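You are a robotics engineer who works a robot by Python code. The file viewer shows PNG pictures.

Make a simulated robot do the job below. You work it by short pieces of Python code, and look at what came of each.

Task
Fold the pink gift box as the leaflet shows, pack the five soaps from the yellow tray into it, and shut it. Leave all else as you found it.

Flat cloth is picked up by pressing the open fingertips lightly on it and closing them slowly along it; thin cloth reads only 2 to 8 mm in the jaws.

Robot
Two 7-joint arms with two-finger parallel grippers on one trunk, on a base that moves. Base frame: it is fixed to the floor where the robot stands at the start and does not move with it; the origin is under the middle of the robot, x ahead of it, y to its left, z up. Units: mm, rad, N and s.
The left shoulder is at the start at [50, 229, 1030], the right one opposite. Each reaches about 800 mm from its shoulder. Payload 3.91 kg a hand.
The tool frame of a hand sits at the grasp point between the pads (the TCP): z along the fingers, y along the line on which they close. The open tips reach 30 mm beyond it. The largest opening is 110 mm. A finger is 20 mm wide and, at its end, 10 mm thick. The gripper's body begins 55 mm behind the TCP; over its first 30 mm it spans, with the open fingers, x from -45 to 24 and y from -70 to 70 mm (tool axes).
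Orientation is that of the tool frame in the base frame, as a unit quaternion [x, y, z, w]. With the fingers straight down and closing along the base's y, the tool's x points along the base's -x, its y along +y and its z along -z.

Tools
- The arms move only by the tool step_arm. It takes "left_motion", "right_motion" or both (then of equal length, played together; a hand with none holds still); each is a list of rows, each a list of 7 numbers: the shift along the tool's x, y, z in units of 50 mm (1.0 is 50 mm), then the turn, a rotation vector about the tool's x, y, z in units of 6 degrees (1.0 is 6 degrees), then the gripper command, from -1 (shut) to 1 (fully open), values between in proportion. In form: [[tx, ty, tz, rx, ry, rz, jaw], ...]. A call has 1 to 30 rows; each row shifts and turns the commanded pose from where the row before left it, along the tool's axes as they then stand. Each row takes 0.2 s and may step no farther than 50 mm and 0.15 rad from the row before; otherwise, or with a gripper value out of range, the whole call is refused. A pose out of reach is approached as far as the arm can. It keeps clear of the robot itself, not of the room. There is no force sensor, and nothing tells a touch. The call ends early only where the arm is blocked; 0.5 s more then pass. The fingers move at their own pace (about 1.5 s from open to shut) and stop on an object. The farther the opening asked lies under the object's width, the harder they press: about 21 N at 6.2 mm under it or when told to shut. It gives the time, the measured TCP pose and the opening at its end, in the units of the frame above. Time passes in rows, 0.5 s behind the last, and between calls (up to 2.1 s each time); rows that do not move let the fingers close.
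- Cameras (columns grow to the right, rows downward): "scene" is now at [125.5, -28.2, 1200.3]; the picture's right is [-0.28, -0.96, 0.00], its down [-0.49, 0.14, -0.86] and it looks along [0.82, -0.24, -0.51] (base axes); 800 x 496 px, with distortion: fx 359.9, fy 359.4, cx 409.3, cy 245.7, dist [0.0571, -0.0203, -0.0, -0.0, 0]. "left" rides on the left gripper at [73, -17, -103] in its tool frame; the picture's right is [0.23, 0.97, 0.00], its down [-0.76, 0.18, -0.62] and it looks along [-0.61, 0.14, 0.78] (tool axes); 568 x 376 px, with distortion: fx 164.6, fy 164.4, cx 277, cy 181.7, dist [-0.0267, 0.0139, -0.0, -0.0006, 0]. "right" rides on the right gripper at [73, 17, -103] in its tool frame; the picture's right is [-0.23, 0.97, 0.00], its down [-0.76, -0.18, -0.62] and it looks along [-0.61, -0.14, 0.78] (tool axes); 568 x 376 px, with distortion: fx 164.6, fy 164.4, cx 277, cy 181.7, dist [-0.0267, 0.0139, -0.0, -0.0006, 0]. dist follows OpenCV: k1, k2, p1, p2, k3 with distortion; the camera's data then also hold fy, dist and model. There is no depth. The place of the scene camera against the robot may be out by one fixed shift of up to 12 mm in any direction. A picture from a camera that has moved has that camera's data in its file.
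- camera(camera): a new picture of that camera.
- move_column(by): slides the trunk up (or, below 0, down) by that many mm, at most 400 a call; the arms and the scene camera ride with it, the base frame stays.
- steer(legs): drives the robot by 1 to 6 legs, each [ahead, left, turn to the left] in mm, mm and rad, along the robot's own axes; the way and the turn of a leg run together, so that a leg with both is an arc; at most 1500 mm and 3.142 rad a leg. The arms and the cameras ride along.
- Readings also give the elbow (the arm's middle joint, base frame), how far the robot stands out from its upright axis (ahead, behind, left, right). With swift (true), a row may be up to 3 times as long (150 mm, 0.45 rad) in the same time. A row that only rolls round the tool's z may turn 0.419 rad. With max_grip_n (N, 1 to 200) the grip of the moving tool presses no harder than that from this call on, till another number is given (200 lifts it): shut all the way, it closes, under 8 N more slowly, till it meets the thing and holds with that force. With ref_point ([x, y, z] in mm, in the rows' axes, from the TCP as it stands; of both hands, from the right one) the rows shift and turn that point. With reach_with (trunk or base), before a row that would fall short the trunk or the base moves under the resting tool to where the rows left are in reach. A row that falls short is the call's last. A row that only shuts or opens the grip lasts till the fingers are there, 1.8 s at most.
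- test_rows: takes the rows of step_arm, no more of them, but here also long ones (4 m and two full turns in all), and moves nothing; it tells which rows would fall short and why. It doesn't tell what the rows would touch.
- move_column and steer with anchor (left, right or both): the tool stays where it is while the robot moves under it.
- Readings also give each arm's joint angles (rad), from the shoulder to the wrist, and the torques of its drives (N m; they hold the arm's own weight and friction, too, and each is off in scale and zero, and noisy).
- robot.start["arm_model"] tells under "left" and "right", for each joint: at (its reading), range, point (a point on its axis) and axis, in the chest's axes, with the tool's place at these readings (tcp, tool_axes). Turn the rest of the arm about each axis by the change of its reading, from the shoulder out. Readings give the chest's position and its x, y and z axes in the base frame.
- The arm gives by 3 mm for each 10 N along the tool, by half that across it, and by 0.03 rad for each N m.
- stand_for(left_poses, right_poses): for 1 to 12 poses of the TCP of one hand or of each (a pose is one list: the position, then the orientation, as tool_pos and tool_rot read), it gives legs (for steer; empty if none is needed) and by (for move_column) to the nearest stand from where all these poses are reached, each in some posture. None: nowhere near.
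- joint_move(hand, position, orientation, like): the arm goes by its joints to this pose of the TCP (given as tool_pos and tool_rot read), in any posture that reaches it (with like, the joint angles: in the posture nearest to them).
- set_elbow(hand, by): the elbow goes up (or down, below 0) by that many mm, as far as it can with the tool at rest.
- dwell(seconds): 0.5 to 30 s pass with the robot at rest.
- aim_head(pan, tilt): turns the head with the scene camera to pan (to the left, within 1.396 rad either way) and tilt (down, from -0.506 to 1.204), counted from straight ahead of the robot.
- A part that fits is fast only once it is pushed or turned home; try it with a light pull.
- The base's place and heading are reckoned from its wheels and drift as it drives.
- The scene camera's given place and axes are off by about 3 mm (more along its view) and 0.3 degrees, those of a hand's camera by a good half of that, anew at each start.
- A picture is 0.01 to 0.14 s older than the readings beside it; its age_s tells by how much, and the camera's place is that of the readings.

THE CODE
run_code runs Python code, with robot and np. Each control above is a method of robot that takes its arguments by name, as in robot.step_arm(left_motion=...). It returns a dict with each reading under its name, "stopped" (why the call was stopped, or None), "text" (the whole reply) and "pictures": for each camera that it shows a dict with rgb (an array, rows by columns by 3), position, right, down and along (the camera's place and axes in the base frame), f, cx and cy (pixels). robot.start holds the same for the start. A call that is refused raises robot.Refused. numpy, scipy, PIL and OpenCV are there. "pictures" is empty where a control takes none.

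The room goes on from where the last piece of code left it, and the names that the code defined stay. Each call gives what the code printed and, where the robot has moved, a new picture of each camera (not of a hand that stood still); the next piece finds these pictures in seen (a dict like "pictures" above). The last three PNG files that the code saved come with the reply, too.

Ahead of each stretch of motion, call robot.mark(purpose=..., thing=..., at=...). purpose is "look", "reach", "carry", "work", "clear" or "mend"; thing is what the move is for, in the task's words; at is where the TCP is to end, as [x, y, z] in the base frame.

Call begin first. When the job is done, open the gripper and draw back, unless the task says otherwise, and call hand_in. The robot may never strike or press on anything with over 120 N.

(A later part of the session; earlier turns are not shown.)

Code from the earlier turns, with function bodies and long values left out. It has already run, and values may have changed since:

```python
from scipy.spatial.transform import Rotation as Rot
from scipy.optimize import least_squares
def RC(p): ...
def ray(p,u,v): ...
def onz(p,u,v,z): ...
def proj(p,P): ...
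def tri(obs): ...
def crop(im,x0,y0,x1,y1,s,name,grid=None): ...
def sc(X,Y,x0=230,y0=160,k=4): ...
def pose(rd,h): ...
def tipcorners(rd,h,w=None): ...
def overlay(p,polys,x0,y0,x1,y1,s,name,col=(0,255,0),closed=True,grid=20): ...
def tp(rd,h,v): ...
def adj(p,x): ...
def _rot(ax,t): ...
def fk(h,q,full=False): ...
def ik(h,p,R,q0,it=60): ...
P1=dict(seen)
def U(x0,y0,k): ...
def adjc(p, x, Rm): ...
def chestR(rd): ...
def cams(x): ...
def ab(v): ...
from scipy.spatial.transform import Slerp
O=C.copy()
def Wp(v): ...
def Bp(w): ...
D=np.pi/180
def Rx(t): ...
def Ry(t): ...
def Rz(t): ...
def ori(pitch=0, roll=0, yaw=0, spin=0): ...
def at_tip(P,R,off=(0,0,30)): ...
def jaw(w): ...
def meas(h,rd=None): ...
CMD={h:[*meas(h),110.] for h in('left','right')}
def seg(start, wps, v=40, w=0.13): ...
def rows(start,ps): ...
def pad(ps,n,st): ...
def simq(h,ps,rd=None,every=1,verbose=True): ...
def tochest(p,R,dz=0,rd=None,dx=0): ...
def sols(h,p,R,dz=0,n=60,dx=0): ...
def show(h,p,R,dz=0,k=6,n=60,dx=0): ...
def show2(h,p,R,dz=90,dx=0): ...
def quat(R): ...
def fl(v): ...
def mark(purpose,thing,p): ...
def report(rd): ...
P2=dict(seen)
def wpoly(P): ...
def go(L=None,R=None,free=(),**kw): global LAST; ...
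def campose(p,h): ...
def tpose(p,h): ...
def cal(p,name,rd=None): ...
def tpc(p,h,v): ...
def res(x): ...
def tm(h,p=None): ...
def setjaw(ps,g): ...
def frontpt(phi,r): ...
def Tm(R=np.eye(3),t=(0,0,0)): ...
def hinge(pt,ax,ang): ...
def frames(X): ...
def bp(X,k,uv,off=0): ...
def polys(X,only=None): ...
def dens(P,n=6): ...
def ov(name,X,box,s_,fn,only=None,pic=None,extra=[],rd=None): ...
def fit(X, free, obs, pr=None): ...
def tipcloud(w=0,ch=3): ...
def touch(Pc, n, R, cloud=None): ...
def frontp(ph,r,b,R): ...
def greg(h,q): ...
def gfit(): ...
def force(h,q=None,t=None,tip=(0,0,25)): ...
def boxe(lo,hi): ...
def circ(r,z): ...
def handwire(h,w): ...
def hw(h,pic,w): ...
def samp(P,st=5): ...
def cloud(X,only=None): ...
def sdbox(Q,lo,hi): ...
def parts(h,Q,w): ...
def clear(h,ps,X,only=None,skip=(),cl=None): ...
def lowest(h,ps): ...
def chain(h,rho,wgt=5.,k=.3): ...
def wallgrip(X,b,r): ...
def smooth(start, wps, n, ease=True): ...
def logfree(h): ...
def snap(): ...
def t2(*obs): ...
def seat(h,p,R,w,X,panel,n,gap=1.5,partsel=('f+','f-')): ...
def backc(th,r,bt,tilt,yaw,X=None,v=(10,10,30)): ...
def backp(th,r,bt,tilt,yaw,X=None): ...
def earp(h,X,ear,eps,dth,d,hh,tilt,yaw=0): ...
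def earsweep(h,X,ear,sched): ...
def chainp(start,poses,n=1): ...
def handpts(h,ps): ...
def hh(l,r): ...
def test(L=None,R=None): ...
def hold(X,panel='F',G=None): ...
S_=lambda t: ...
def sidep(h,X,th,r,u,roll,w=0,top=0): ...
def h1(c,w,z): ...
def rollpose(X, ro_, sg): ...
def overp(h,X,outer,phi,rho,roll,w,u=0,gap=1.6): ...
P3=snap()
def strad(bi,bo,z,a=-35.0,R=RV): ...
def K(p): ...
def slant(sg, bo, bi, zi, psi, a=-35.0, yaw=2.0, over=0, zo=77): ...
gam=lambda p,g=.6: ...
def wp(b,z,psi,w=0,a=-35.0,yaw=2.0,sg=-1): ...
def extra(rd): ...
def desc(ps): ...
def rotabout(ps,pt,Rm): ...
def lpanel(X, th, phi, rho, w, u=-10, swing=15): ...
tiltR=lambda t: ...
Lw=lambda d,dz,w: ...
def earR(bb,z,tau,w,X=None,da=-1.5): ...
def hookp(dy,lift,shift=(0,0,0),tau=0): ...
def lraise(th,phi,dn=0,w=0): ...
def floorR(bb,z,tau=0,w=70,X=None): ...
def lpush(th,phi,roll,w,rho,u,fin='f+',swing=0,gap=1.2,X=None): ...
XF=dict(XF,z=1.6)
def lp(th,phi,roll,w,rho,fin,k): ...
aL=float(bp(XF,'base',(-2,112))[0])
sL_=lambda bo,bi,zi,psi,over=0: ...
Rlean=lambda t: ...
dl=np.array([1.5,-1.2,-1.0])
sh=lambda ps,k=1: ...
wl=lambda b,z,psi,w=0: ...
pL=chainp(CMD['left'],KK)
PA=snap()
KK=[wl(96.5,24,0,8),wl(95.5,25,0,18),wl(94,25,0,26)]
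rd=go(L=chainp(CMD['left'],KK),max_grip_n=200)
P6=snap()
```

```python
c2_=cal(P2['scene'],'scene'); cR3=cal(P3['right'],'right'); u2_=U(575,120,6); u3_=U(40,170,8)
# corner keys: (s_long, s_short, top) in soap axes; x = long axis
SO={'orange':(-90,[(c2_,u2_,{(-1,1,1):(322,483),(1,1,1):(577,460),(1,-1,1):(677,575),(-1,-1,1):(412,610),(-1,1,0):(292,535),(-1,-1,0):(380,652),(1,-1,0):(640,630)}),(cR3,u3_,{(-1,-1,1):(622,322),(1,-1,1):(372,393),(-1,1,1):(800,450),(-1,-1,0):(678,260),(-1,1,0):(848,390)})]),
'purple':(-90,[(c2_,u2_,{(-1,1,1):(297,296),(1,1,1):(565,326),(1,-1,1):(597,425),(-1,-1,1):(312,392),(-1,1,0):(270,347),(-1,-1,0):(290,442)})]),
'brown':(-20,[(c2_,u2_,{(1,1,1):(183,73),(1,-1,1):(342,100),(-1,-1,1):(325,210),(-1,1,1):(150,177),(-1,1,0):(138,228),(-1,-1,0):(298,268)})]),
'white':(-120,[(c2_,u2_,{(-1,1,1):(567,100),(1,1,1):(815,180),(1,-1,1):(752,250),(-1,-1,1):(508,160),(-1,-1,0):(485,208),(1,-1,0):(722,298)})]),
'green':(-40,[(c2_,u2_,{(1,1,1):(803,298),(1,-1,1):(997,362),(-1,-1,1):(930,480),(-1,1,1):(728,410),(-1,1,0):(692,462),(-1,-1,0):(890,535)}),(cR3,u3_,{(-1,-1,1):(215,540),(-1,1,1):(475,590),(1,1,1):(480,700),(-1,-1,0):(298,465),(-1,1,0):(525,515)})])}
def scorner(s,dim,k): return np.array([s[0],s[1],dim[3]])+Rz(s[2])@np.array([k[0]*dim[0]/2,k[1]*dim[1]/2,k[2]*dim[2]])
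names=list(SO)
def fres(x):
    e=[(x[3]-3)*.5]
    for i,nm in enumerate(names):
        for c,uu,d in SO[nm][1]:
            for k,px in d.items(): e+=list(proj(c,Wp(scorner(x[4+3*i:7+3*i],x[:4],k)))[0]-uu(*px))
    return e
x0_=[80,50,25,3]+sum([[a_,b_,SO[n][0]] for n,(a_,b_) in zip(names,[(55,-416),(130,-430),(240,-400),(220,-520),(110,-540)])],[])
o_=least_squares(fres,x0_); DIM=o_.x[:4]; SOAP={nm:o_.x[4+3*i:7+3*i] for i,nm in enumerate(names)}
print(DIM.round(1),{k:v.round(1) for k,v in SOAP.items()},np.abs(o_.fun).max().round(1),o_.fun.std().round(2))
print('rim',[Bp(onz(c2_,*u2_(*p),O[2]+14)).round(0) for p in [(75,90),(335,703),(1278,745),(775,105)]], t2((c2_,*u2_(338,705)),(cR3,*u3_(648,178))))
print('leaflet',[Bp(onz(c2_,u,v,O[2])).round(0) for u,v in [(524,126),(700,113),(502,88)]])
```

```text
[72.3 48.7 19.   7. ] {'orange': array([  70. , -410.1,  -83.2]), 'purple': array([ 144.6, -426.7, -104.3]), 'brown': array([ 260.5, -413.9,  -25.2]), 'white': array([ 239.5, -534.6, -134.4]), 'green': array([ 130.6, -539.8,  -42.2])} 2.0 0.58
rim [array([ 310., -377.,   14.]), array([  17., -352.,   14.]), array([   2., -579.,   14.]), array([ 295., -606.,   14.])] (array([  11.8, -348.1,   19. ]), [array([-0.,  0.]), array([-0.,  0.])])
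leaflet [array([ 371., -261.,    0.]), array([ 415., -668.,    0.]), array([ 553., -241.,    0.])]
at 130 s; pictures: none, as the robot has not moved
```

```python
XF=dict(XF,oL=89,sL=91,iL=90,oR=89,sR=91,iR=90,eFL=90,eBL=90,eFR=90,eBR=90,fL=-5)
GR={'orange':(SOAP['orange'][2]+90,8,'L'),'purple':(SOAP['purple'][2]+90,14,'L'),'green':(SOAP['green'][2],20,'W'),'brown':(SOAP['brown'][2],38,'W'),'white':(SOAP['white'][2]+90,46,'L')}
def gpose(nm,w,up=0,off=0,side=0,z=None):
    yaw,p,_=GR[nm]; R=ori(pitch=p,yaw=yaw); d=Rz(yaw)@[1,0,0]; s=Rz(yaw)@[0,1,0]
    zt=(8+10*np.sin(p*D)) if z is None else z
    return (at_tip(np.r_[SOAP[nm][:2],zt+up]+d*(off+8*np.sin(p*D))+s*side,R),R,w)
for nm in GR:
    g=gpose(nm,80); print(nm,np.round(GR[nm][:2],1),lowest('right',g),'shoulder-wrist',np.linalg.norm(g[0]+g[1]@[0,0,-190]-[-440,-236,310]).round()); test(None,[g]) if False else None
def flapg(h,X,f,v,w,el=40,up=103,hy=None):
    # hand on the lid's side flap: tips v from the crease, 'up' from the lid hinge; hy = hand's swing about the crease (default f)
    sg=1 if h=='left' else -1; n_='L' if sg>0 else 'R'; Xe=dict(X,**{'f'+n_:f}); T=frames(Xe)['f'+n_]
    R=Rz(sg*(f if hy is None else hy))@ori(roll=-sg*(90-el),yaw=X['yaw'],spin=sg*90)
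    return (at_tip((T@[150+up,sg*(108+v),0,1])[:3],R),R,w),Xe
WL=flapg('left',XF,0,105,34)[0]; print('left wait',desc(WL),(WL[0]+WL[1]@[0,0,-190]).round(),clear('left',WL,XF)[:2])
l0=CMD['left']; slL=Slerp([0,1],Rot.from_matrix([l0[1],WL[1]]))
hl=chainp(l0,[(l0[0]+[0,1,30],l0[1],30),(l0[0]+[0,2,66],l0[1],30)])
pL=hl+smooth(hl[-1],[(at_tip([-35,150,135],slL(.35).as_matrix()),slL(.35).as_matrix(),30),(at_tip([5,195,172],slL(.8).as_matrix()),slL(.8).as_matrix(),34),WL],14)
H1=gpose('orange',92,up=62); r0=CMD['right']; slR=Slerp([0,1],Rot.from_matrix([r0[1],H1[1]]))
hr=chainp(r0,[(r0[0]+[0,0,14],r0[1],70),(r0[0]+[0,0,50],r0[1],70),(r0[0]+[0,-6,88],r0[1],70)])
pRr=hr+smooth(hr[-1],[(at_tip([-42,-140,112],slR(.12).as_matrix()),slR(.12).as_matrix(),74),(at_tip([-30,-265,108],slR(.55).as_matrix()),slR(.55).as_matrix(),84),(at_tip([50,-392,88],slR(.95).as_matrix()),slR(.95).as_matrix(),92),H1],13)
n=max(len(pL),len(pRr))
for l,r in zip(pad(pL,n,0),pad(pRr,n,0)): print(desc(l)[0],clear('left',l,XF)[0],'|',desc(r)[0],clear('right',r,XF)[0],hh(l,r))
test(pL,pRr); _=simq('left',pL,every=5); _=simq('right',pRr,every=5)
```

```text
orange [6.8 8. ] {'body': 90, 'cam': 115, 'wrist': 175, 'tip': np.float64(8.0)} shoulder-wrist 519.0
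purple [-14.3  14. ] {'body': 87, 'cam': 105, 'wrist': 172, 'tip': np.float64(8.0)} shoulder-wrist 570.0
green [-42.2  20. ] {'body': 83, 'cam': 94, 'wrist': 166, 'tip': np.float64(8.0)} shoulder-wrist 584.0
brown [-25.2  38. ] {'body': 66, 'cam': 54, 'wrist': 136, 'tip': np.float64(8.0)} shoulder-wrist 608.0
white [-44.4  46. ] {'body': 57, 'cam': 33, 'wrist': 116, 'tip': np.float64(8.0)} shoulder-wrist 618.0
left wait ([43.6, 197.8, 176.8], 'roll', np.float64(-50.0), 'w', 34) [ 36. 366. 318.] [(37.5, 'f-', 'fL'), (42.5, 'f+', 'fL')]
[-39.0, 93.8, 54.0] (9.1, 'f+', 'oL') | [-35.7, -76.1, 12.9] (9.9, 'f+', 'base') 82
[-39.0, 94.8, 90.0] (17.6, 'f+', 'oL') | [-35.7, -76.1, 48.9] (21.8, 'f+', 'F') 83
[-39.8, 106.7, 99.5] (24.1, 'f-', 'iL') | [-35.7, -82.1, 86.9] (29.1, 'f+', 'F') 100
[-39.7, 118.8, 109.4] (33.2, 'body', 'fL') | [-40.6, -117.9, 105.8] (28.8, 'f-', 'iR') 151
[-38.6, 130.8, 119.2] (29.9, 'body', 'fL') | [-41.8, -150.3, 112.0] (36.2, 'f+', 'oR') 199
[-36.8, 142.2, 128.6] (29.8, 'body', 'fL') | [-40.4, -178.7, 111.6] (40.0, 'f+', 'oR') 244
[-34.3, 152.5, 137.0] (29.8, 'body', 'fL') | [-38.1, -205.1, 110.9] (50.4, 'f+', 'oR') 288
[-30.2, 162.9, 145.4] (37.1, 'body', 'fL') | [-35.0, -230.8, 109.8] (65.0, 'f+', 'oR') 332
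[-24.4, 173.0, 153.5] (44.3, 'f-', 'fL') | [-31.1, -257.4, 108.4] (83.3, 'f+', 'oR') 364
[-17.3, 181.9, 160.6] (43.8, 'f-', 'fL') | [-24.3, -285.9, 106.7] (99.6, 'body', 'fR') 398
[-9.3, 188.8, 166.3] (42.2, 'f-', 'fL') | [-10.4, -314.1, 104.1] (108.3, 'body', 'fR') 430
[-1.0, 193.2, 170.2] (37.3, 'f-', 'fL') | [6.8, -339.9, 100.6] (119.4, 'body', 'fR') 460
[7.1, 195.4, 172.4] (33.3, 'f-', 'fL') | [24.0, -362.0, 96.3] (127.0, 'body', 'fR') 485
[15.9, 196.7, 173.9] (31.6, 'f-', 'fL') | [39.2, -379.8, 91.8] (137.9, 'f+', 'fR') 505
[24.7, 197.5, 175.1] (32.6, 'f-', 'fL') | [51.3, -393.4, 87.4] (147.9, 'f+', 'fR') 522
[32.4, 197.9, 175.9] (34.8, 'f-', 'fL') | [62.3, -403.1, 79.1] (156.7, 'f+', 'fR') 534
[38.7, 198.0, 176.5] (36.0, 'f-', 'fL') | [71.1, -409.9, 71.4] (163.5, 'f+', 'fR') 542
[43.6, 197.8, 176.8] (37.5, 'f-', 'fL') | [71.1, -409.9, 71.4] (163.5, 'f+', 'fR') 543
18 every row is in reach
0 [ 1.28  0.51 -1.31  1.73 -1.8   1.72 -1.93] 0.0 elbow [320. 363. -75.] wrist [454.  97. -36.]
5 [ 1.3   0.68 -1.1   1.67 -1.5   1.77 -1.7 ] 0.0 elbow [295. 411. -58.] wrist [486. 197.  30.]
10 [ 1.23  0.84 -0.94  1.51 -1.24  1.67 -1.38] 0.0 elbow [260. 450. -62.] wrist [513. 318.  34.]
15 [ 1.17  0.86 -0.89  1.39 -1.14  1.51 -1.13] 0.001 elbow [252. 455. -71.] wrist [526. 364.  13.]
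17 [ 1.17  0.86 -0.88  1.36 -1.13  1.47 -1.08] 0.0 elbow [252. 453. -73.] wrist [529. 369.   8.]
0 [ 1.34  0.54 -1.52  1.7   1.43 -1.4  -0.46] 0.0 elbow [ 320. -371.  -61.] wrist [ 457. -104.  -79.]
5 [ 1.49  0.85 -1.4   1.88  1.58 -1.55 -0.23] 0.0 elbow [ 269. -449.  -15.] wrist [ 442. -205.   19.]
10 [ 1.47  1.1  -1.4   1.77  1.53 -1.52  0.11] 0.0 elbow [ 207. -497.  -13.] wrist [ 455. -328.   12.]
15 [ 1.44  1.01 -1.42  1.33  1.47 -1.46  0.18] 0.0 elbow [ 232. -480.  -20.] wrist [ 523. -405.  -13.]
16 [ 1.44  0.98 -1.42  1.27  1.47 -1.45  0.17] 0.0 elbow [ 238. -475.  -23.] wrist [ 531. -411.  -21.]
at 130 s; pictures: scene
```

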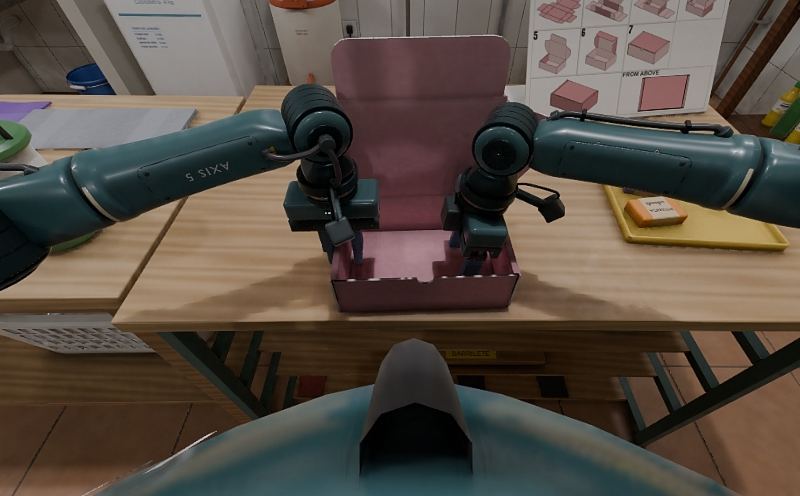

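```python
mark('reach','orange soap',H1[0])
rd=go(L=pL,R=pRr); extra(rd)
P7=snap()
crop(gam(P7['scene'],.8),280,20,800,330,2.5,'a.png',grid=20)
crop(gam(P7['right'],.8),130,60,430,230,4,'b.png',grid=20)
```

```text
t 133.6 stopped None
left tcp [ 43.5 221.6 195. ] err [ 0.9  0.8 -1.2] rot [-0.1 -0.1 -0.1] w 33.9 q [ 1.21  0.89 -0.97  1.37 -1.08  1.44 -1.11] tau [11.72, 1.87, 6.28, 3.94, 0.82, -0.43, -0.15]
right tcp [  65.9 -409.7   99.2] err [-1.   0.8 -1.9] rot [0.1 0.3 0.2] w 91.9 q [ 1.44  0.99 -1.43  1.28  1.47 -1.44  0.17] tau [12.74, 2.07, 6.45, 0.67, -0.09, 0.07, -0.04]
EXTRA: []
at 134 s; pictures: scene, right, left, a.png, b.png
```

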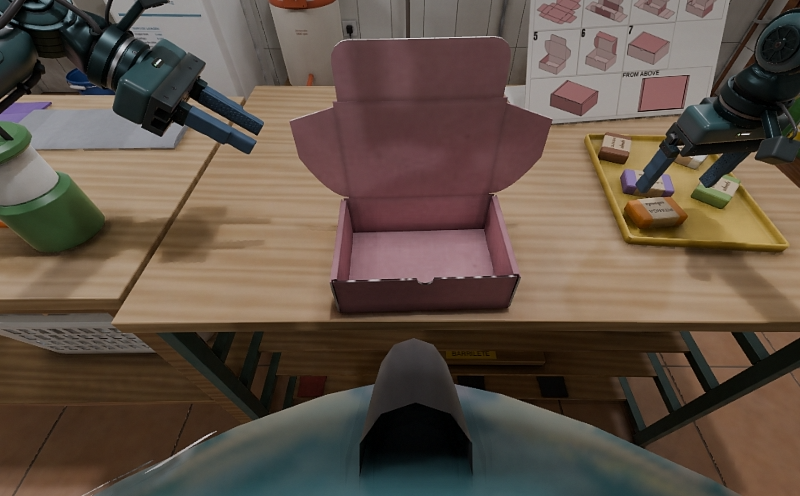

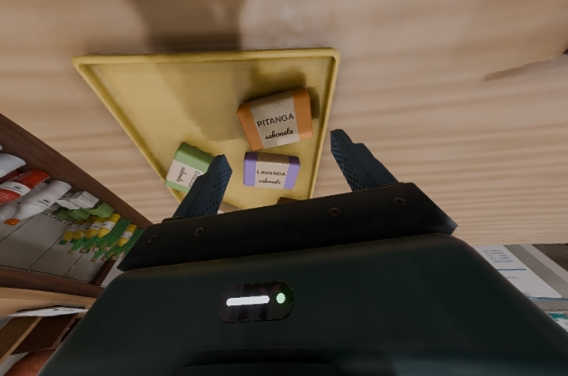

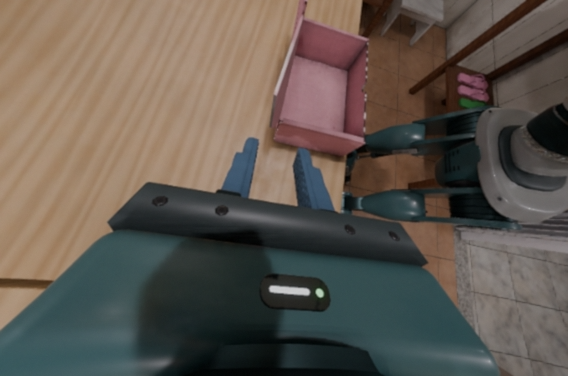

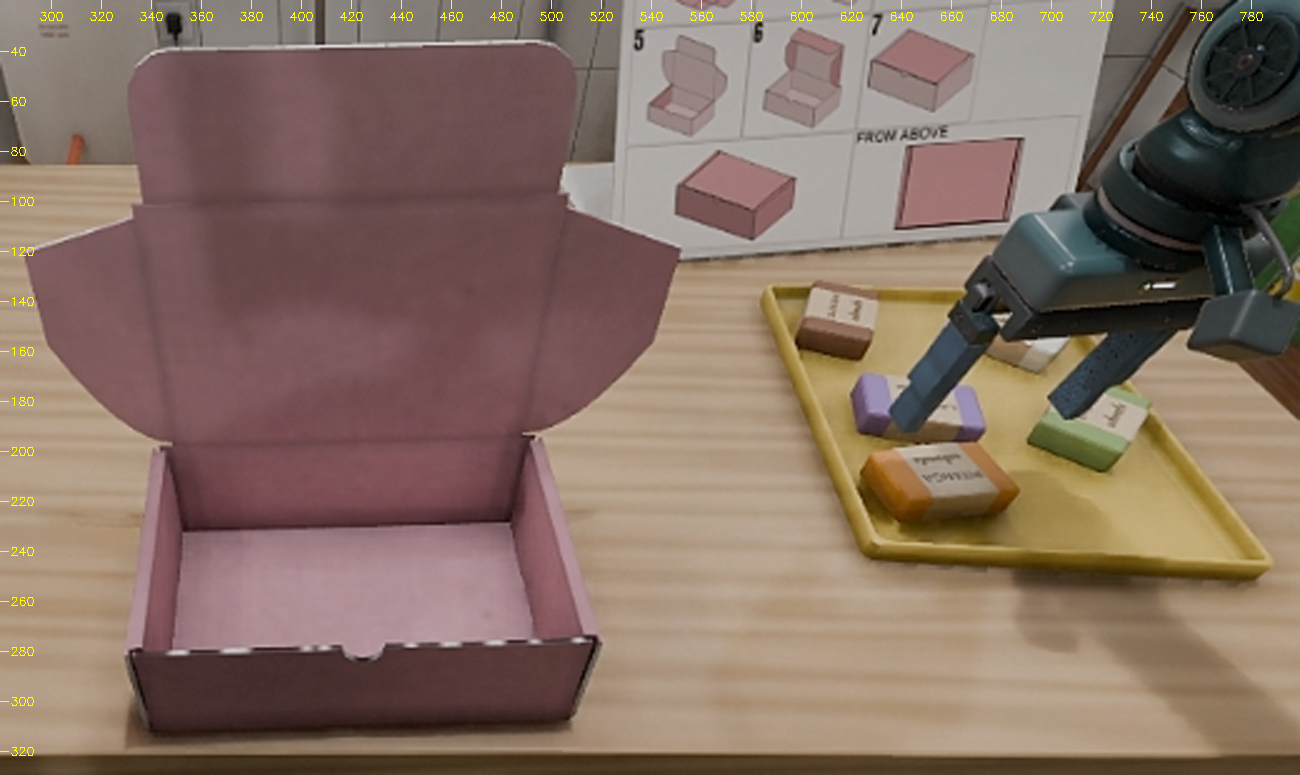

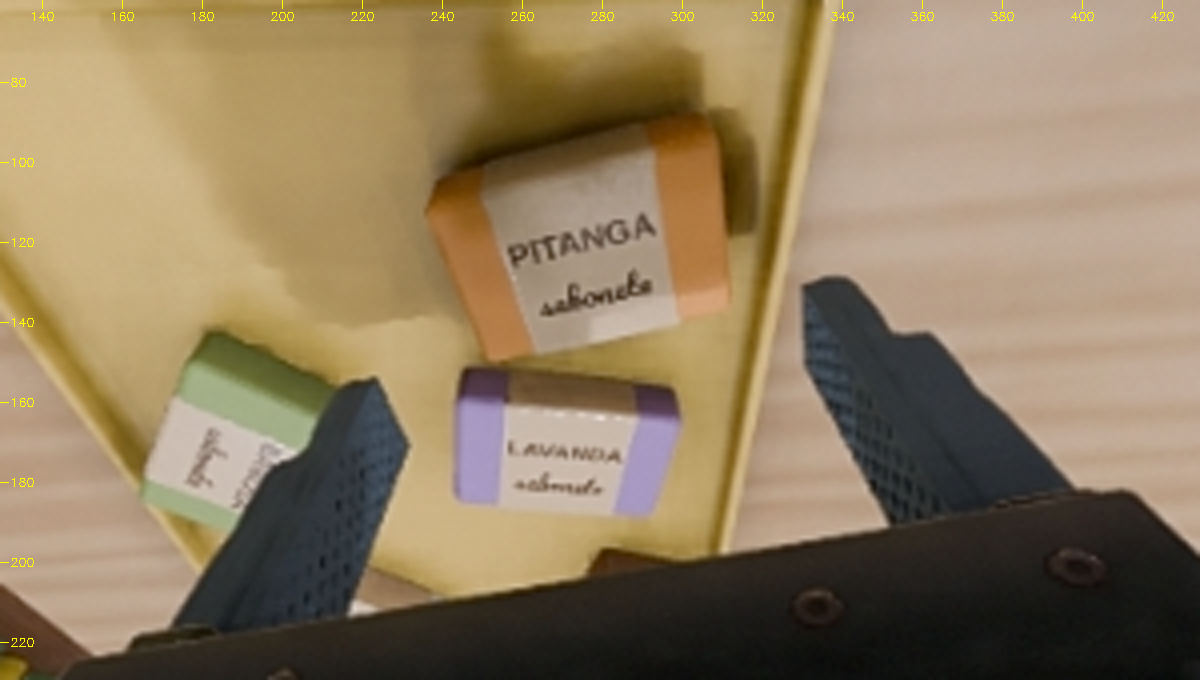

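```python
c7=cal(P7['right'],'right'); u7=U(130,60,4); cS=cal(P7['scene'],'scene'); uS=U(280,20,2.5)
SO['orange'][1].append((c7,u7,{(1,-1,1):(424,213),(-1,-1,1):(717,128),(-1,1,1):(731,304),(1,1,1):(487,363),(1,-1,0):(439,177),(-1,-1,0):(704,111)}))
SO['purple'][1].append((c7,u7,{(1,-1,1):(457,398),(-1,-1,1):(683,418),(-1,1,1):(653,518),(1,1,1):(456,504),(1,-1,0):(464,366),(-1,-1,0):(673,385)}))
SO['green'][1].append((c7,u7,{(-1,-1,1):(182,370),(1,-1,1):(138,498),(-1,-1,0):(213,327)}))
o_=least_squares(fres,o_.x); DIM=o_.x[:4]; SOAP={nm:o_.x[4+3*i:7+3*i] for i,nm in enumerate(names)}
print(DIM.round(1),{k:v.round(1) for k,v in SOAP.items()},np.abs(o_.fun).max().round(1),o_.fun.std().round(2))
for nm in('orange','purple'):
    d=SO[nm][1][-1][2]; q_=np.array([Bp(onz(c7,*u7(*px),O[2]+DIM[2]+DIM[3])) for k,px in d.items() if k[2]]); print(nm,q_.round(1).tolist(),q_.mean(0).round(1))
print('rim foot',[Bp(onz(c7,*u7(*p),O[2]+4)).round(1) for p in[(786,50),(766,200),(740,370)]],'rim top inner',[Bp(onz(c7,*u7(*p),O[2]+19)).round(1) for p in[(812,50),(787,200),(755,370)]])
obs=[(cS,'F',(-149.5,115.5),uS(134,653)),(cS,'F',(-149.5,-115.5),uS(593,640)),(cS,'base',(-77.5,117),uS(150,730)),(cS,'base',(-77.5,-117),uS(570,716)),(cS,'base',(76,110.5),uS(183,530)),(cS,'base',(76,-110.5),uS(511,521)),(cS,'lid',(298,108),uS(134,206)),(cS,'lid',(298,-108),uS(569,194)),(cS,'fL',(268,171),uS(26,256)),(cS,'fR',(268,-171),uS(681,248))]
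XH=fit(XF,['a','b','yaw','F','B','lid','fL','fR'],obs)
```

```text
[72.4 48.3 18.9  8. ] {'orange': array([  68.3, -408.4,  -82.9]), 'purple': array([ 141.7, -425.3, -104.3]), 'brown': array([ 259.1, -413. ,  -25.2]), 'white': array([ 238.1, -533.4, -134.5]), 'green': array([ 128.7, -537.8,  -42.7])} 2.5 0.67
orange [[49.7, -447.9, 26.9], [38.6, -375.3, 26.9], [85.5, -370.0, 26.9], [96.2, -442.3, 26.9]] [  67.5 -408.9   26.9]
purple [[107.9, -454.4, 26.9], [125.8, -383.9, 26.9], [174.1, -395.7, 26.9], [155.7, -467.1, 26.9]] [ 140.9 -425.3   26.9]
rim foot [array([  30.3, -354.7,    4. ]), array([  67.2, -356.6,    4. ]), array([ 126.4, -360.9,    4. ])] rim top inner [array([  27.2, -352.7,   19. ]), array([  61.1, -354.9,   19. ]), array([ 115.6, -359.6,   19. ])]
{'a': np.float64(-31.7), 'b': np.float64(-20.1), 'yaw': np.float64(2.2), 'F': np.float64(90.7), 'B': np.float64(92.4), 'lid': np.float64(-8.0), 'fL': np.float64(-9.7), 'fR': np.float64(-1.3)} res [-0.   0.1  0.5 -0.2  0.7 -0.  -0.5  0.3 -0.3 -0.  -0.4 -0.   0.1 -0.7  0.5  0.5 -0.2 -0.2 -0.6  0.4]
at 134 s; pictures: none, as the robot has not moved
```

```python
SOAP['orange'][:2]=[67.8,-408.7]; SOAP['purple'][:2]=[141.2,-425.3]
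XH=dict(XH,a=-32.8,b=-19.4,yaw=2.4,B=88,lid=-3)
comp=np.array([1,-.8,1.5]); cp=lambda ps:(ps[0]+comp,ps[1],ps[2])
def pick(nm,wo,wc,z,side=0,off=0):
    g=lambda w,up:cp(gpose(nm,w,up=up,side=side,z=z,off=off))
    ps=chainp(CMD['right'],[g(wo,32),g(wo,12),g(wo,2),g(wo,0),g(wc,0)])
    mark('reach',nm+' soap',ps[-1][0]); rd=go(R=ps); print(force('right')); return rd
rd=pick('orange',86,64,11,side=-3.5)
P8=snap(); crop(gam(P8['right'],.8),130,60,430,230,4,'b.png',grid=20)
```

```text
t 135.1 stopped None
left tcp [ 43.2 221.4 195. ] err [ 0.7  0.6 -1.2] rot [-0.1 -0.2 -0.2] w 33.9 q [ 1.21  0.89 -0.97  1.37 -1.08  1.43 -1.11] tau [12.0, 1.85, 6.12, 3.59, 0.86, -0.31, -0.16]
right tcp [  64.5 -411.3   40.7] err [-1.7  2.1 -1.6] rot [0.1 0.3 0.2] w 74.6 q [ 1.32  0.97 -1.44  1.25  1.44 -1.32  0.16] tau [13.14, 2.54, 6.26, 0.64, 0.0, -0.02, -0.08]
[-0.5 -0.1  1.3]
at 135 s; pictures: scene, right, b.png
```

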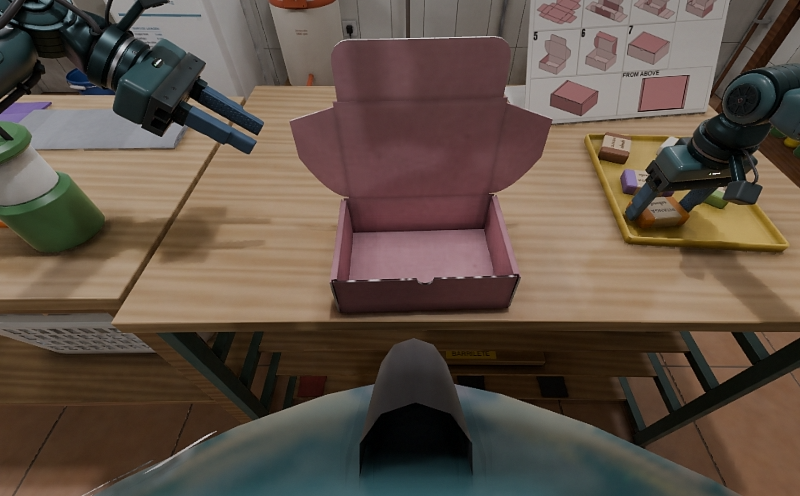

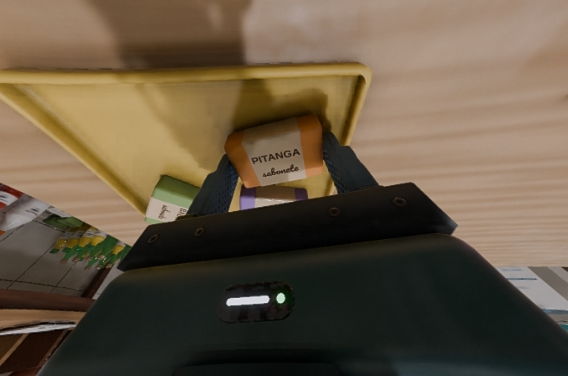

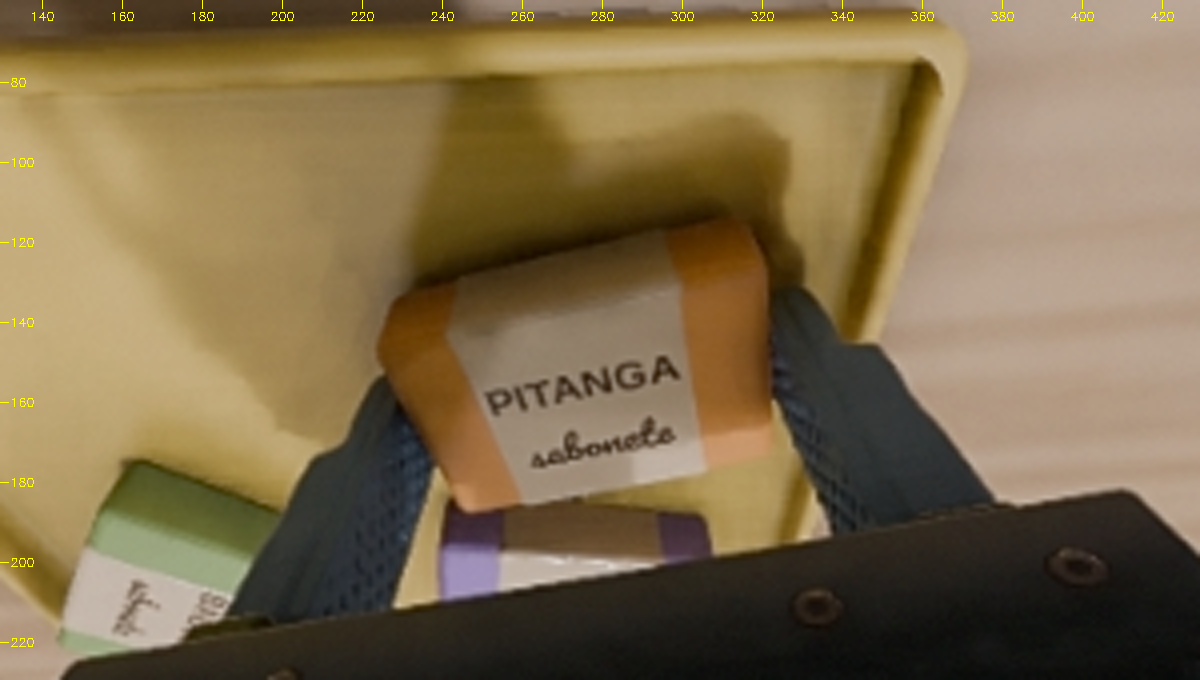

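```python
def ppose(nm,ab,z,w,off=0,pitch=None):
    p=GR[nm][1]; R=ori(pitch=p if pitch is None else pitch,yaw=XH['yaw']); d=Rz(XH['yaw'])@[1,0,0]; c=bp(XH,'base',ab); c[2]=z
    return (at_tip(c+d*(off+8*np.sin(p*D)),R)+np.array([.5,-.8,1.2]),R,w)
up=lambda ps,dz,w=None,da=0:(ps[0]+np.array([da,0,dz]),ps[1],ps[2] if w is None else w)
def mix(Ra_,Rb_,t): return Slerp([0,1],Rot.from_matrix([Ra_,Rb_]))(t).as_matrix()
def soapcl(ps,Gs,X):
    # least gap between the carried soap and the box
    p,R,w=ps; T=Tm(R,p)@Gs; best=(1e9,None)
    for k,P in cloud(X).items():
        if k=='base': continue
        Q=(P-T[:3,3])@T[:3,:3]; d=sdbox(Q,(-37.5,-25,0),(37.5,25,23)).min()
        if d<best[0]: best=(round(float(d),1),k)
    return best
def carry_path(nm,PP_,via_a=-45,zc=112):
    g=tuple(CMD['right']); w=g[2]; tp0=g[0]+g[1]@[0,0,30]; tp1=PP_[0]+PP_[1]@[0,0,30]
    first=chainp(g,[up(g,8),up(g,30)])
    R1_,R2_=mix(g[1],PP_[1],.45),mix(g[1],PP_[1],.95)
    wps=[(at_tip([.5*tp0[0]+.5*via_a-10,.55*tp0[1]+.45*-215,zc-18],R1_),R1_,w),(at_tip([via_a,-190,zc],R2_),R2_,w),(at_tip([tp1[0]+(via_a-tp1[0])*.25,min(tp1[1]-22,tp1[1]*.7-36) if tp1[1]>-60 else tp1[1]-18,zc-6],PP_[1]),PP_[1],w),up(PP_,62)]
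    mid=smooth(first[-1],wps,8,ease=False)
    return first+mid+chainp(mid[-1],[up(PP_,32),up(PP_,12),up(PP_,3),PP_])
def back_path(PP_,wo,Hn,via_a=-45,zc=108):
    first=chainp(PP_,[up(PP_,0,wo),up(PP_,12,wo),up(PP_,46,wo)])
    tp1=PP_[0]+PP_[1]@[0,0,30]; tpn=Hn[0]+Hn[1]@[0,0,30]; R1_,R2_=mix(PP_[1],Hn[1],.15),mix(PP_[1],Hn[1],.7)
    wps=[(at_tip([tp1[0]+(via_a-tp1[0])*.2,tp1[1]-10,zc-14],PP_[1]),PP_[1],wo),(at_tip([via_a,-185,zc],R1_),R1_,wo),(at_tip([.55*tpn[0]+.45*via_a-15,.6*tpn[1]+.4*-200,zc-8],R2_),R2_,Hn[2]),Hn]
    return first+smooth(first[-1],wps,8)
def soapT(nm): return Tm(Rz(SOAP[nm][2]),np.r_[SOAP[nm][:2],4.])
def plan(nm,ab,z,wo,Hn,off=0,via_a=-45,show=True,side=0):
    g=CMD['right']; Ts=soapT(nm); Ts[:3,3]+=Rz(GR[nm][0])@[0,side,0]; Gs=np.linalg.inv(Tm(g[1],g[0]-comp))@Ts
    PP_=ppose(nm,ab,z,g[2],off); A_=carry_path(nm,PP_,via_a); B_=back_path(PP_,wo,Hn,via_a) if Hn is not None else []
    if show:
        print('carry',len(A_),'back',len(B_))
        for ps in A_: print(' ',desc(ps)[0],clear('right',(ps[0],ps[1],wo-8),XH)[0],soapcl(ps,Gs,XH))
        print(' back',[clear('right',ps,XH)[0] for ps in B_[:9]])
    return PP_,A_,B_
H2=cp(gpose('purple',96,up=55))
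PP_,A_,B_=plan('orange',(-35,47.5),9,83,H2,side=-3.5)
test(None,A_+B_)
```

```text
carry 18 back 21
  [70.3, -412.8, 20.5] (169.0, 'body', 'fR') (212.9, 'fR')
  [70.3, -412.8, 42.5] (168.9, 'body', 'fR') (204.5, 'fR')
  [44.6, -385.6, 64.3] (141.7, 'body', 'fR') (169.5, 'fR')
  [21.7, -355.7, 82.3] (117.0, 'body', 'fR') (137.0, 'fR')
  [2.4, -323.3, 94.1] (96.6, 'body', 'fR') (108.4, 'fR')
  [-14.5, -287.5, 101.8] (84.3, 'body', 'fR') (85.2, 'fR')
  [-29.8, -248.6, 108.0] (70.2, 'f+', 'oR') (73.9, 'fR')
  [-41.4, -208.3, 111.6] (41.1, 'f+', 'oR') (43.0, 'oR')
  [-48.2, -168.0, 111.9] (35.0, 'f+', 'iR') (29.3, 'oR')
  [-52.8, -125.6, 111.3] (41.9, 'f-', 'oR') (28.7, 'oR')
  [-56.4, -82.9, 110.0] (33.2, 'f-', 'iR') (30.2, 'iR')
  [-59.8, -42.3, 107.9] (50.8, 'f+', 'F') (35.2, 'F')
  [-63.8, -5.9, 101.9] (45.1, 'f+', 'F') (29.1, 'F')
  [-68.1, 25.8, 72.2] (18.6, 'f+', 'iL') (16.9, 'F')
  [-68.1, 25.8, 42.2] (13.6, 'f+', 'iL') (17.1, 'F')
  [-68.1, 25.8, 22.2] (13.6, 'f+', 'iL') (17.4, 'F')
  [-68.1, 25.8, 13.2] (10.2, 'f+', 'base') (17.5, 'F')
  [-68.1, 25.8, 10.2] (7.3, 'f+', 'base') (17.5, 'F')
 back [(7.3, 'f+', 'base'), (9.6, 'f+', 'iL'), (9.7, 'f+', 'iL'), (26.2, 'f+', 'iL'), (44.1, 'f+', 'iL'), (48.5, 'f-', 'F'), (30.3, 'f-', 'iR'), (35.9, 'f-', 'oR'), (32.6, 'f+', 'iR')]
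39 every row is in reach
at 135 s; pictures: scene
```

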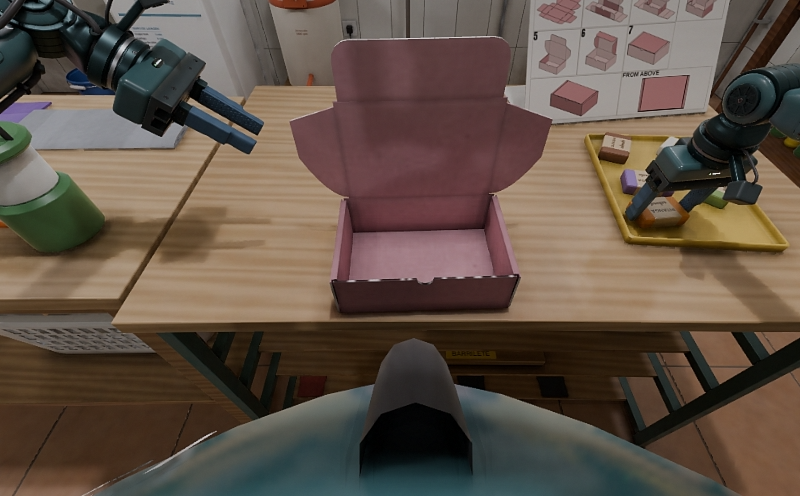

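```python
def do(nm,PP_,A_,B_,nxt):
    mark('carry',nm+' soap',PP_[0]); rd=go(R=A_); f=force('right'); print('force at set-down',f); 
    assert not rd['stopped'] and np.abs(f).max()<15 and rd['right_gripper_width']>40
    if B_:
        mark('reach',nxt,B_[-1][0]); rd=go(R=B_); assert not rd['stopped']
do('orange',PP_,A_,B_,'purple soap')
P8=snap(); crop(gam(P8['right'],.8),130,60,430,230,4,'b.png',grid=20); crop(gam(P8['scene'],.8),320,180,540,320,5,'a.png',grid=20)
```

```text
t 139.2 stopped None
left tcp [ 42.1 221.6 196.9] err [-0.4  0.8  0.7] rot [-0.1 -0.2 -0.2] w 33.9 q [ 1.21  0.89 -0.97  1.37 -1.08  1.44 -1.11] tau [11.78, 1.82, 6.12, 3.7, 0.83, -0.39, -0.19]
right tcp [-73.2  25.8  39.3] err [-0.9  0.2 -0.7] rot [-0.  -0.3  0.1] w 74.4 q [ 1.37  0.19 -1.6   1.69  1.22 -1.51  1.47] tau [13.03, -0.25, 6.85, 0.87, -0.22, -0.03, -0.1]
force at set-down [ 0.6 -0.   0.5]
t 144.1 stopped None
left tcp [ 42.2 221.6 196.5] err [-0.4  0.8  0.3] rot [-0.1 -0.2 -0.2] w 33.9 q [ 1.23  0.89 -0.99  1.37 -1.06  1.43 -1.11] tau [12.12, 1.76, 6.16, 3.36, 0.84, -0.29, -0.18]
right tcp [ 136.3 -423.    94.6] err [-0.7  1.8 -1.5] rot [0.  0.2 0.1] w 96.1 q [ 1.44  0.79 -1.4   0.94  1.35 -1.35  0.41] tau [15.53, 2.02, 5.36, 0.71, -0.17, 0.01, -0.05]
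at 144 s; pictures: scene, right, b.png, a.png
```

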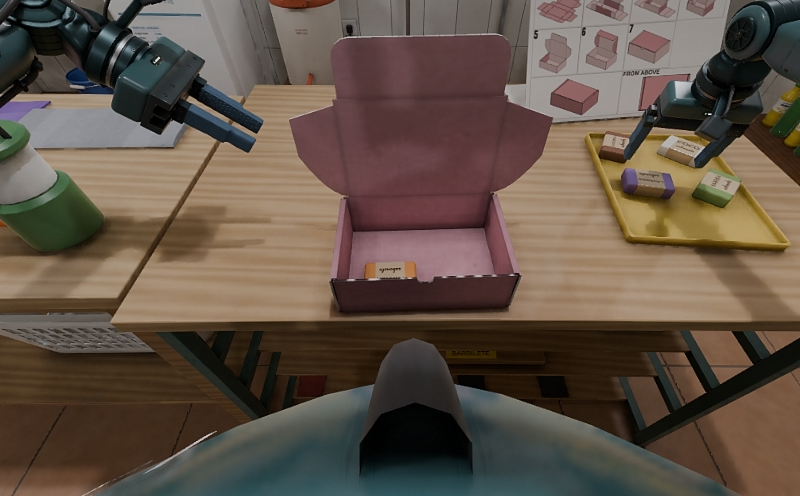

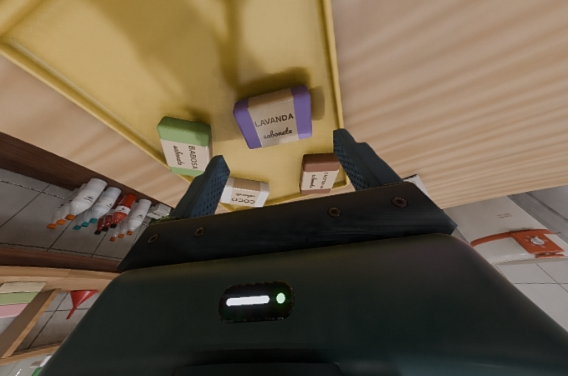

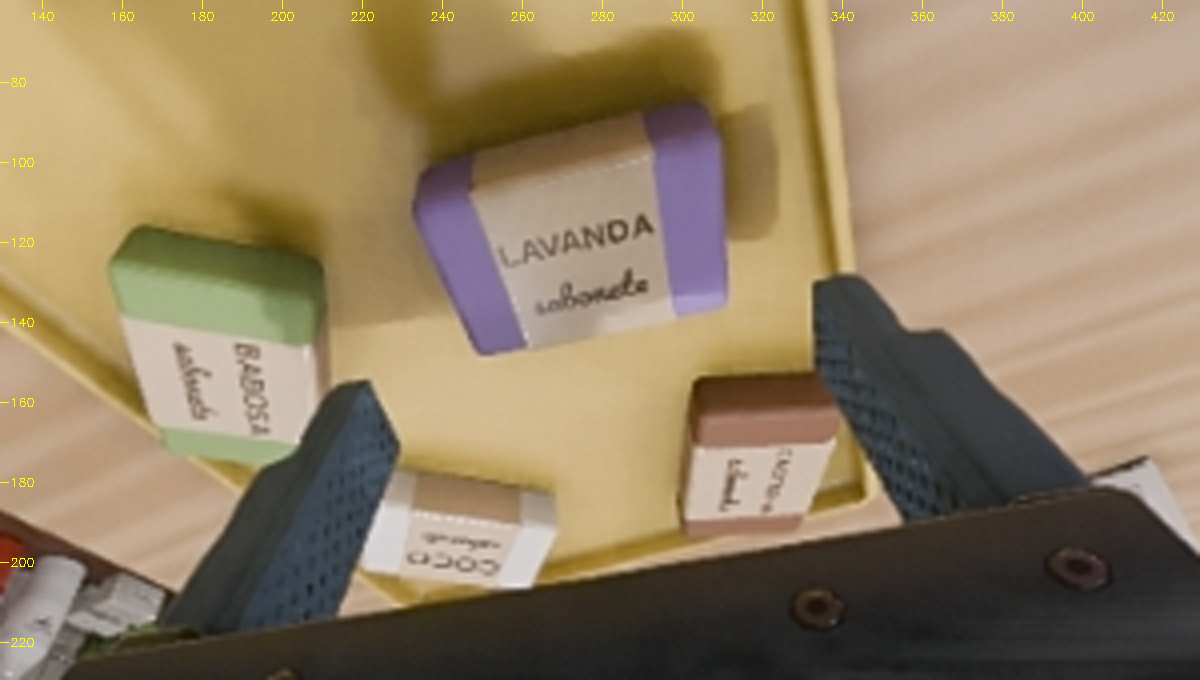

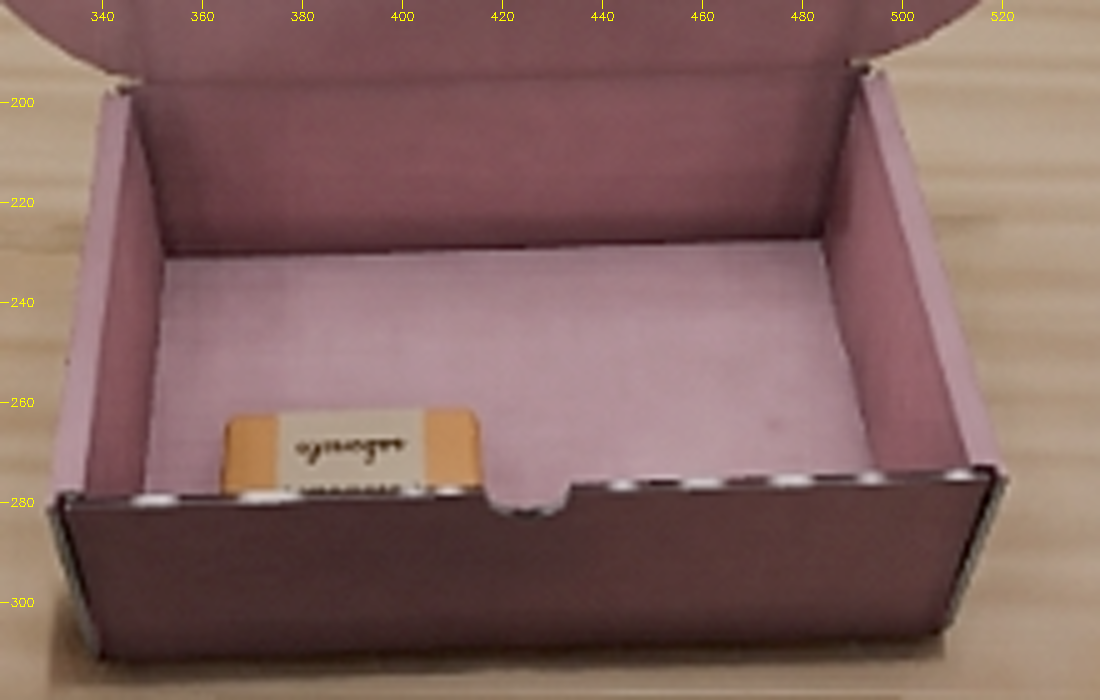

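```python
c8=cal(P8['right'],'right'); u8=U(130,60,4); cS=cal(P8['scene'],'scene'); uS=U(320,180,5)
tob=lambda P,X=None:(np.linalg.inv(frames(X or XH)['base'])@np.r_[P,1])[:3].round(1)
print('orange back edge in box',[tob(Bp(onz(cS,*uS(*p),O[2]+25))) for p in[(226,415),(478,408)]])
def topfit(c,uu,pts,z=26.5):
    q_=np.array([Bp(onz(c,*uu(*px),O[2]+z)) for px in pts]); e1=(q_[1]-q_[0]+q_[2]-q_[3])/2; e2=(q_[3]-q_[0]+q_[2]-q_[1])/2
    print(q_.round(1).tolist(),'centre',q_.mean(0).round(1),'edges',np.linalg.norm(e1).round(1),np.linalg.norm(e2).round(1),'dirs',np.degrees(np.arctan2(e1[1],e1[0])).round(1),np.degrees(np.arctan2(e2[1],e2[0])).round(1)); return q_.mean(0)
cP=topfit(c8,u8,[(412,208),(722,135),(728,304),(478,358)])
cG=topfit(c8,u8,[(107,268),(318,303),(290,470),(165,455)])
cB=topfit(c8,u8,[(695,412),(848,405),(800,534),(682,535)])
cW=topfit(c8,u8,[(372,503),(555,530),(530,590),(358,570)])
print({k:v.round(1) for k,v in SOAP.items()})
print('rim foot',[Bp(onz(c8,*u8(*p),O[2]+4)).round(1) for p in[(805,120),(818,270),(862,480)]])
```

```text
orange back edge in box [array([-10.4,  83. ,  23.4]), array([-10.8,   9. ,  23.4])]
[[109.0, -455.0, 26.5], [128.5, -383.5, 26.5], [173.6, -396.6, 26.5], [155.5, -468.1, 26.5]] centre [ 141.7 -425.8   26.5] edges 73.9 47.6 dirs 75.3 -16.0
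[[84.5, -531.9, 26.5], [118.2, -494.2, 26.5], [165.0, -554.1, 26.5], [138.2, -583.4, 26.5]] centre [ 126.5 -540.9   26.5] edges 45.2 75.0 dirs 48.0 -47.9
[[209.9, -419.6, 26.5], [232.7, -373.6, 26.5], [303.1, -405.8, 26.5], [276.9, -449.7, 26.5]] centre [ 255.7 -412.2   26.5] edges 51.2 75.5 dirs 61.4 -24.4
[[194.3, -543.0, 26.5], [245.9, -493.2, 26.5], [282.9, -527.5, 26.5], [228.2, -581.1, 26.5]] centre [ 237.8 -536.2   26.5] edges 74.2 50.6 dirs 44.2 -45.6
{'orange': array([  67.8, -408.7,  -82.9]), 'purple': array([ 141.2, -425.3, -104.3]), 'brown': array([ 259.1, -413. ,  -25.2]), 'white': array([ 238.1, -533.4, -134.5]), 'green': array([ 128.7, -537.8,  -42.7])}
rim foot [array([ 146.5, -362.9,    4. ]), array([ 193.3, -369.4,    4. ]), array([ 311.7, -374.5,    4. ])]
at 144 s; pictures: none, as the robot has not moved
```

```python
SOAP['purple'][:2]=[141.5,-425.6]; SOAP['brown'][:2]=[257,-412.5]; SOAP['white'][:2]=[238,-535]; SOAP['green'][:2]=[128,-538.5]
comp=np.array([1,-1.8,1.5])
rd=pick('purple',92,64,11.5)
assert 70<rd['right_gripper_width']<79
H3=cp(gpose('green',66,up=55))
PP_,A_,B_=plan('purple',(-35,-46),8.8,83,H3)
if test(None,A_+B_): do('purple',PP_,A_,B_,'green soap')
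P8=snap(); crop(gam(P8['right'],.8),130,60,430,230,4,'b.png',grid=20); crop(gam(P8['scene'],.8),320,180,540,320,5,'a.png',grid=20)
```

```text
t 145.8 stopped None
left tcp [ 42.2 221.6 196.5] err [-0.4  0.8  0.3] rot [-0.1 -0.2 -0.2] w 33.9 q [ 1.23  0.89 -0.99  1.37 -1.06  1.43 -1.11] tau [11.87, 1.81, 6.23, 3.69, 0.84, -0.32, -0.12]
right tcp [ 137.  -426.3   40.9] err [-0.3 -0.2 -1.3] rot [ 0.   0.2 -0. ] w 74.0 q [ 1.36  0.76 -1.44  0.89  1.37 -1.24  0.4 ] tau [15.28, 2.05, 5.24, 0.59, -0.07, 0.03, -0.07]
[-0.8 -0.1  1.9]
carry 17 back 19
  [144.4, -427.9, 21.0] (174.5, 'cam', 'fR') (232.3, 'fR')
  [144.4, -427.9, 43.0] (174.8, 'cam', 'fR') (223.9, 'fR')
  [112.5, -404.3, 61.0] (150.5, 'body', 'fR') (188.9, 'fR')
  [82.5, -378.2, 76.8] (128.5, 'body', 'fR') (157.0, 'fR')
  [54.9, -349.9, 88.9] (106.1, 'body', 'fR') (129.7, 'fR')
  [29.4, -319.4, 96.8] (81.3, 'body', 'fR') (101.4, 'fR')
  [3.5, -285.7, 103.3] (69.6, 'f+', 'fR') (73.8, 'fR')
  [-20.5, -249.4, 108.4] (70.3, 'f+', 'oR') (64.2, 'fR')
  [-38.7, -211.4, 111.5] (41.8, 'f+', 'oR') (44.6, 'sR')
  [-48.3, -171.3, 111.8] (33.8, 'f+', 'iR') (28.7, 'oR')
  [-53.8, -125.0, 110.2] (39.7, 'f-', 'oR') (27.1, 'iR')
  [-58.4, -87.5, 106.4] (28.4, 'f-', 'iR') (24.7, 'sR')
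  [-63.4, -67.5, 72.0] (18.5, 'f-', 'iR') (17.1, 'F')
  [-63.4, -67.5, 42.0] (13.5, 'f-', 'iR') (17.3, 'F')
  [-63.4, -67.5, 22.0] (13.5, 'f-', 'iR') (17.6, 'F')
  [-63.4, -67.5, 13.0] (9.0, 'f+', 'base') (17.6, 'F')
  [-63.4, -67.5, 10.0] (6.0, 'f+', 'base') (17.7, 'F')
 back [(6.0, 'f+', 'base'), (9.5, 'f-', 'iR'), (9.5, 'f-', 'iR'), (15.7, 'f-', 'iR'), (23.9, 'f-', 'oR'), (38.8, 'f+', 'iR'), (29.9, 'f+', 'oR'), (57.8, 'f+', 'oR'), (77.1, 'f+', 'fR')]
36 every row is in reach
t 149.5 stopped None
left tcp [ 41.8 221.6 197. ] err [-0.8  0.8  0.8] rot [-0.2 -0.1 -0.3] w 33.9 q [ 1.22  0.89 -0.99  1.37 -1.06  1.42 -1.12] tau [11.27, 1.76, 6.09, 3.61, 0.77, -0.34, -0.19]
right tcp [-70.  -66.6  42.3] err [0.6 1.2 3.1] rot [-0.   0.4 -0.1] w 74.0 q [ 1.32  0.5  -1.58  1.96  1.08 -1.5   1.44] tau [10.13, -0.21, 5.19, 0.79, -0.06, 0.16, -0.11]
force at set-down [ 0.8  1.1 -5. ]
t 153.9 stopped None
left tcp [ 42.3 221.7 196.4] err [-0.3  0.9  0.2] rot [-0.1 -0.2 -0.2] w 33.9 q [ 1.22  0.89 -1.    1.37 -1.06  1.42 -1.12] tau [12.11, 1.72, 6.19, 3.35, 0.85, -0.34, -0.2]
right tcp [ 123.7 -536.5   95.9] err [ 0.2 -1.3 -0.3] rot [0.2 0.1 0.2] w 65.8 q [ 1.42  0.85 -1.38  0.79  1.23 -1.28  0.7 ] tau [15.06, 2.19, 4.74, 0.91, -0.26, 0.06, -0.04]
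at 154 s; pictures: scene, right, b.png, a.png
```

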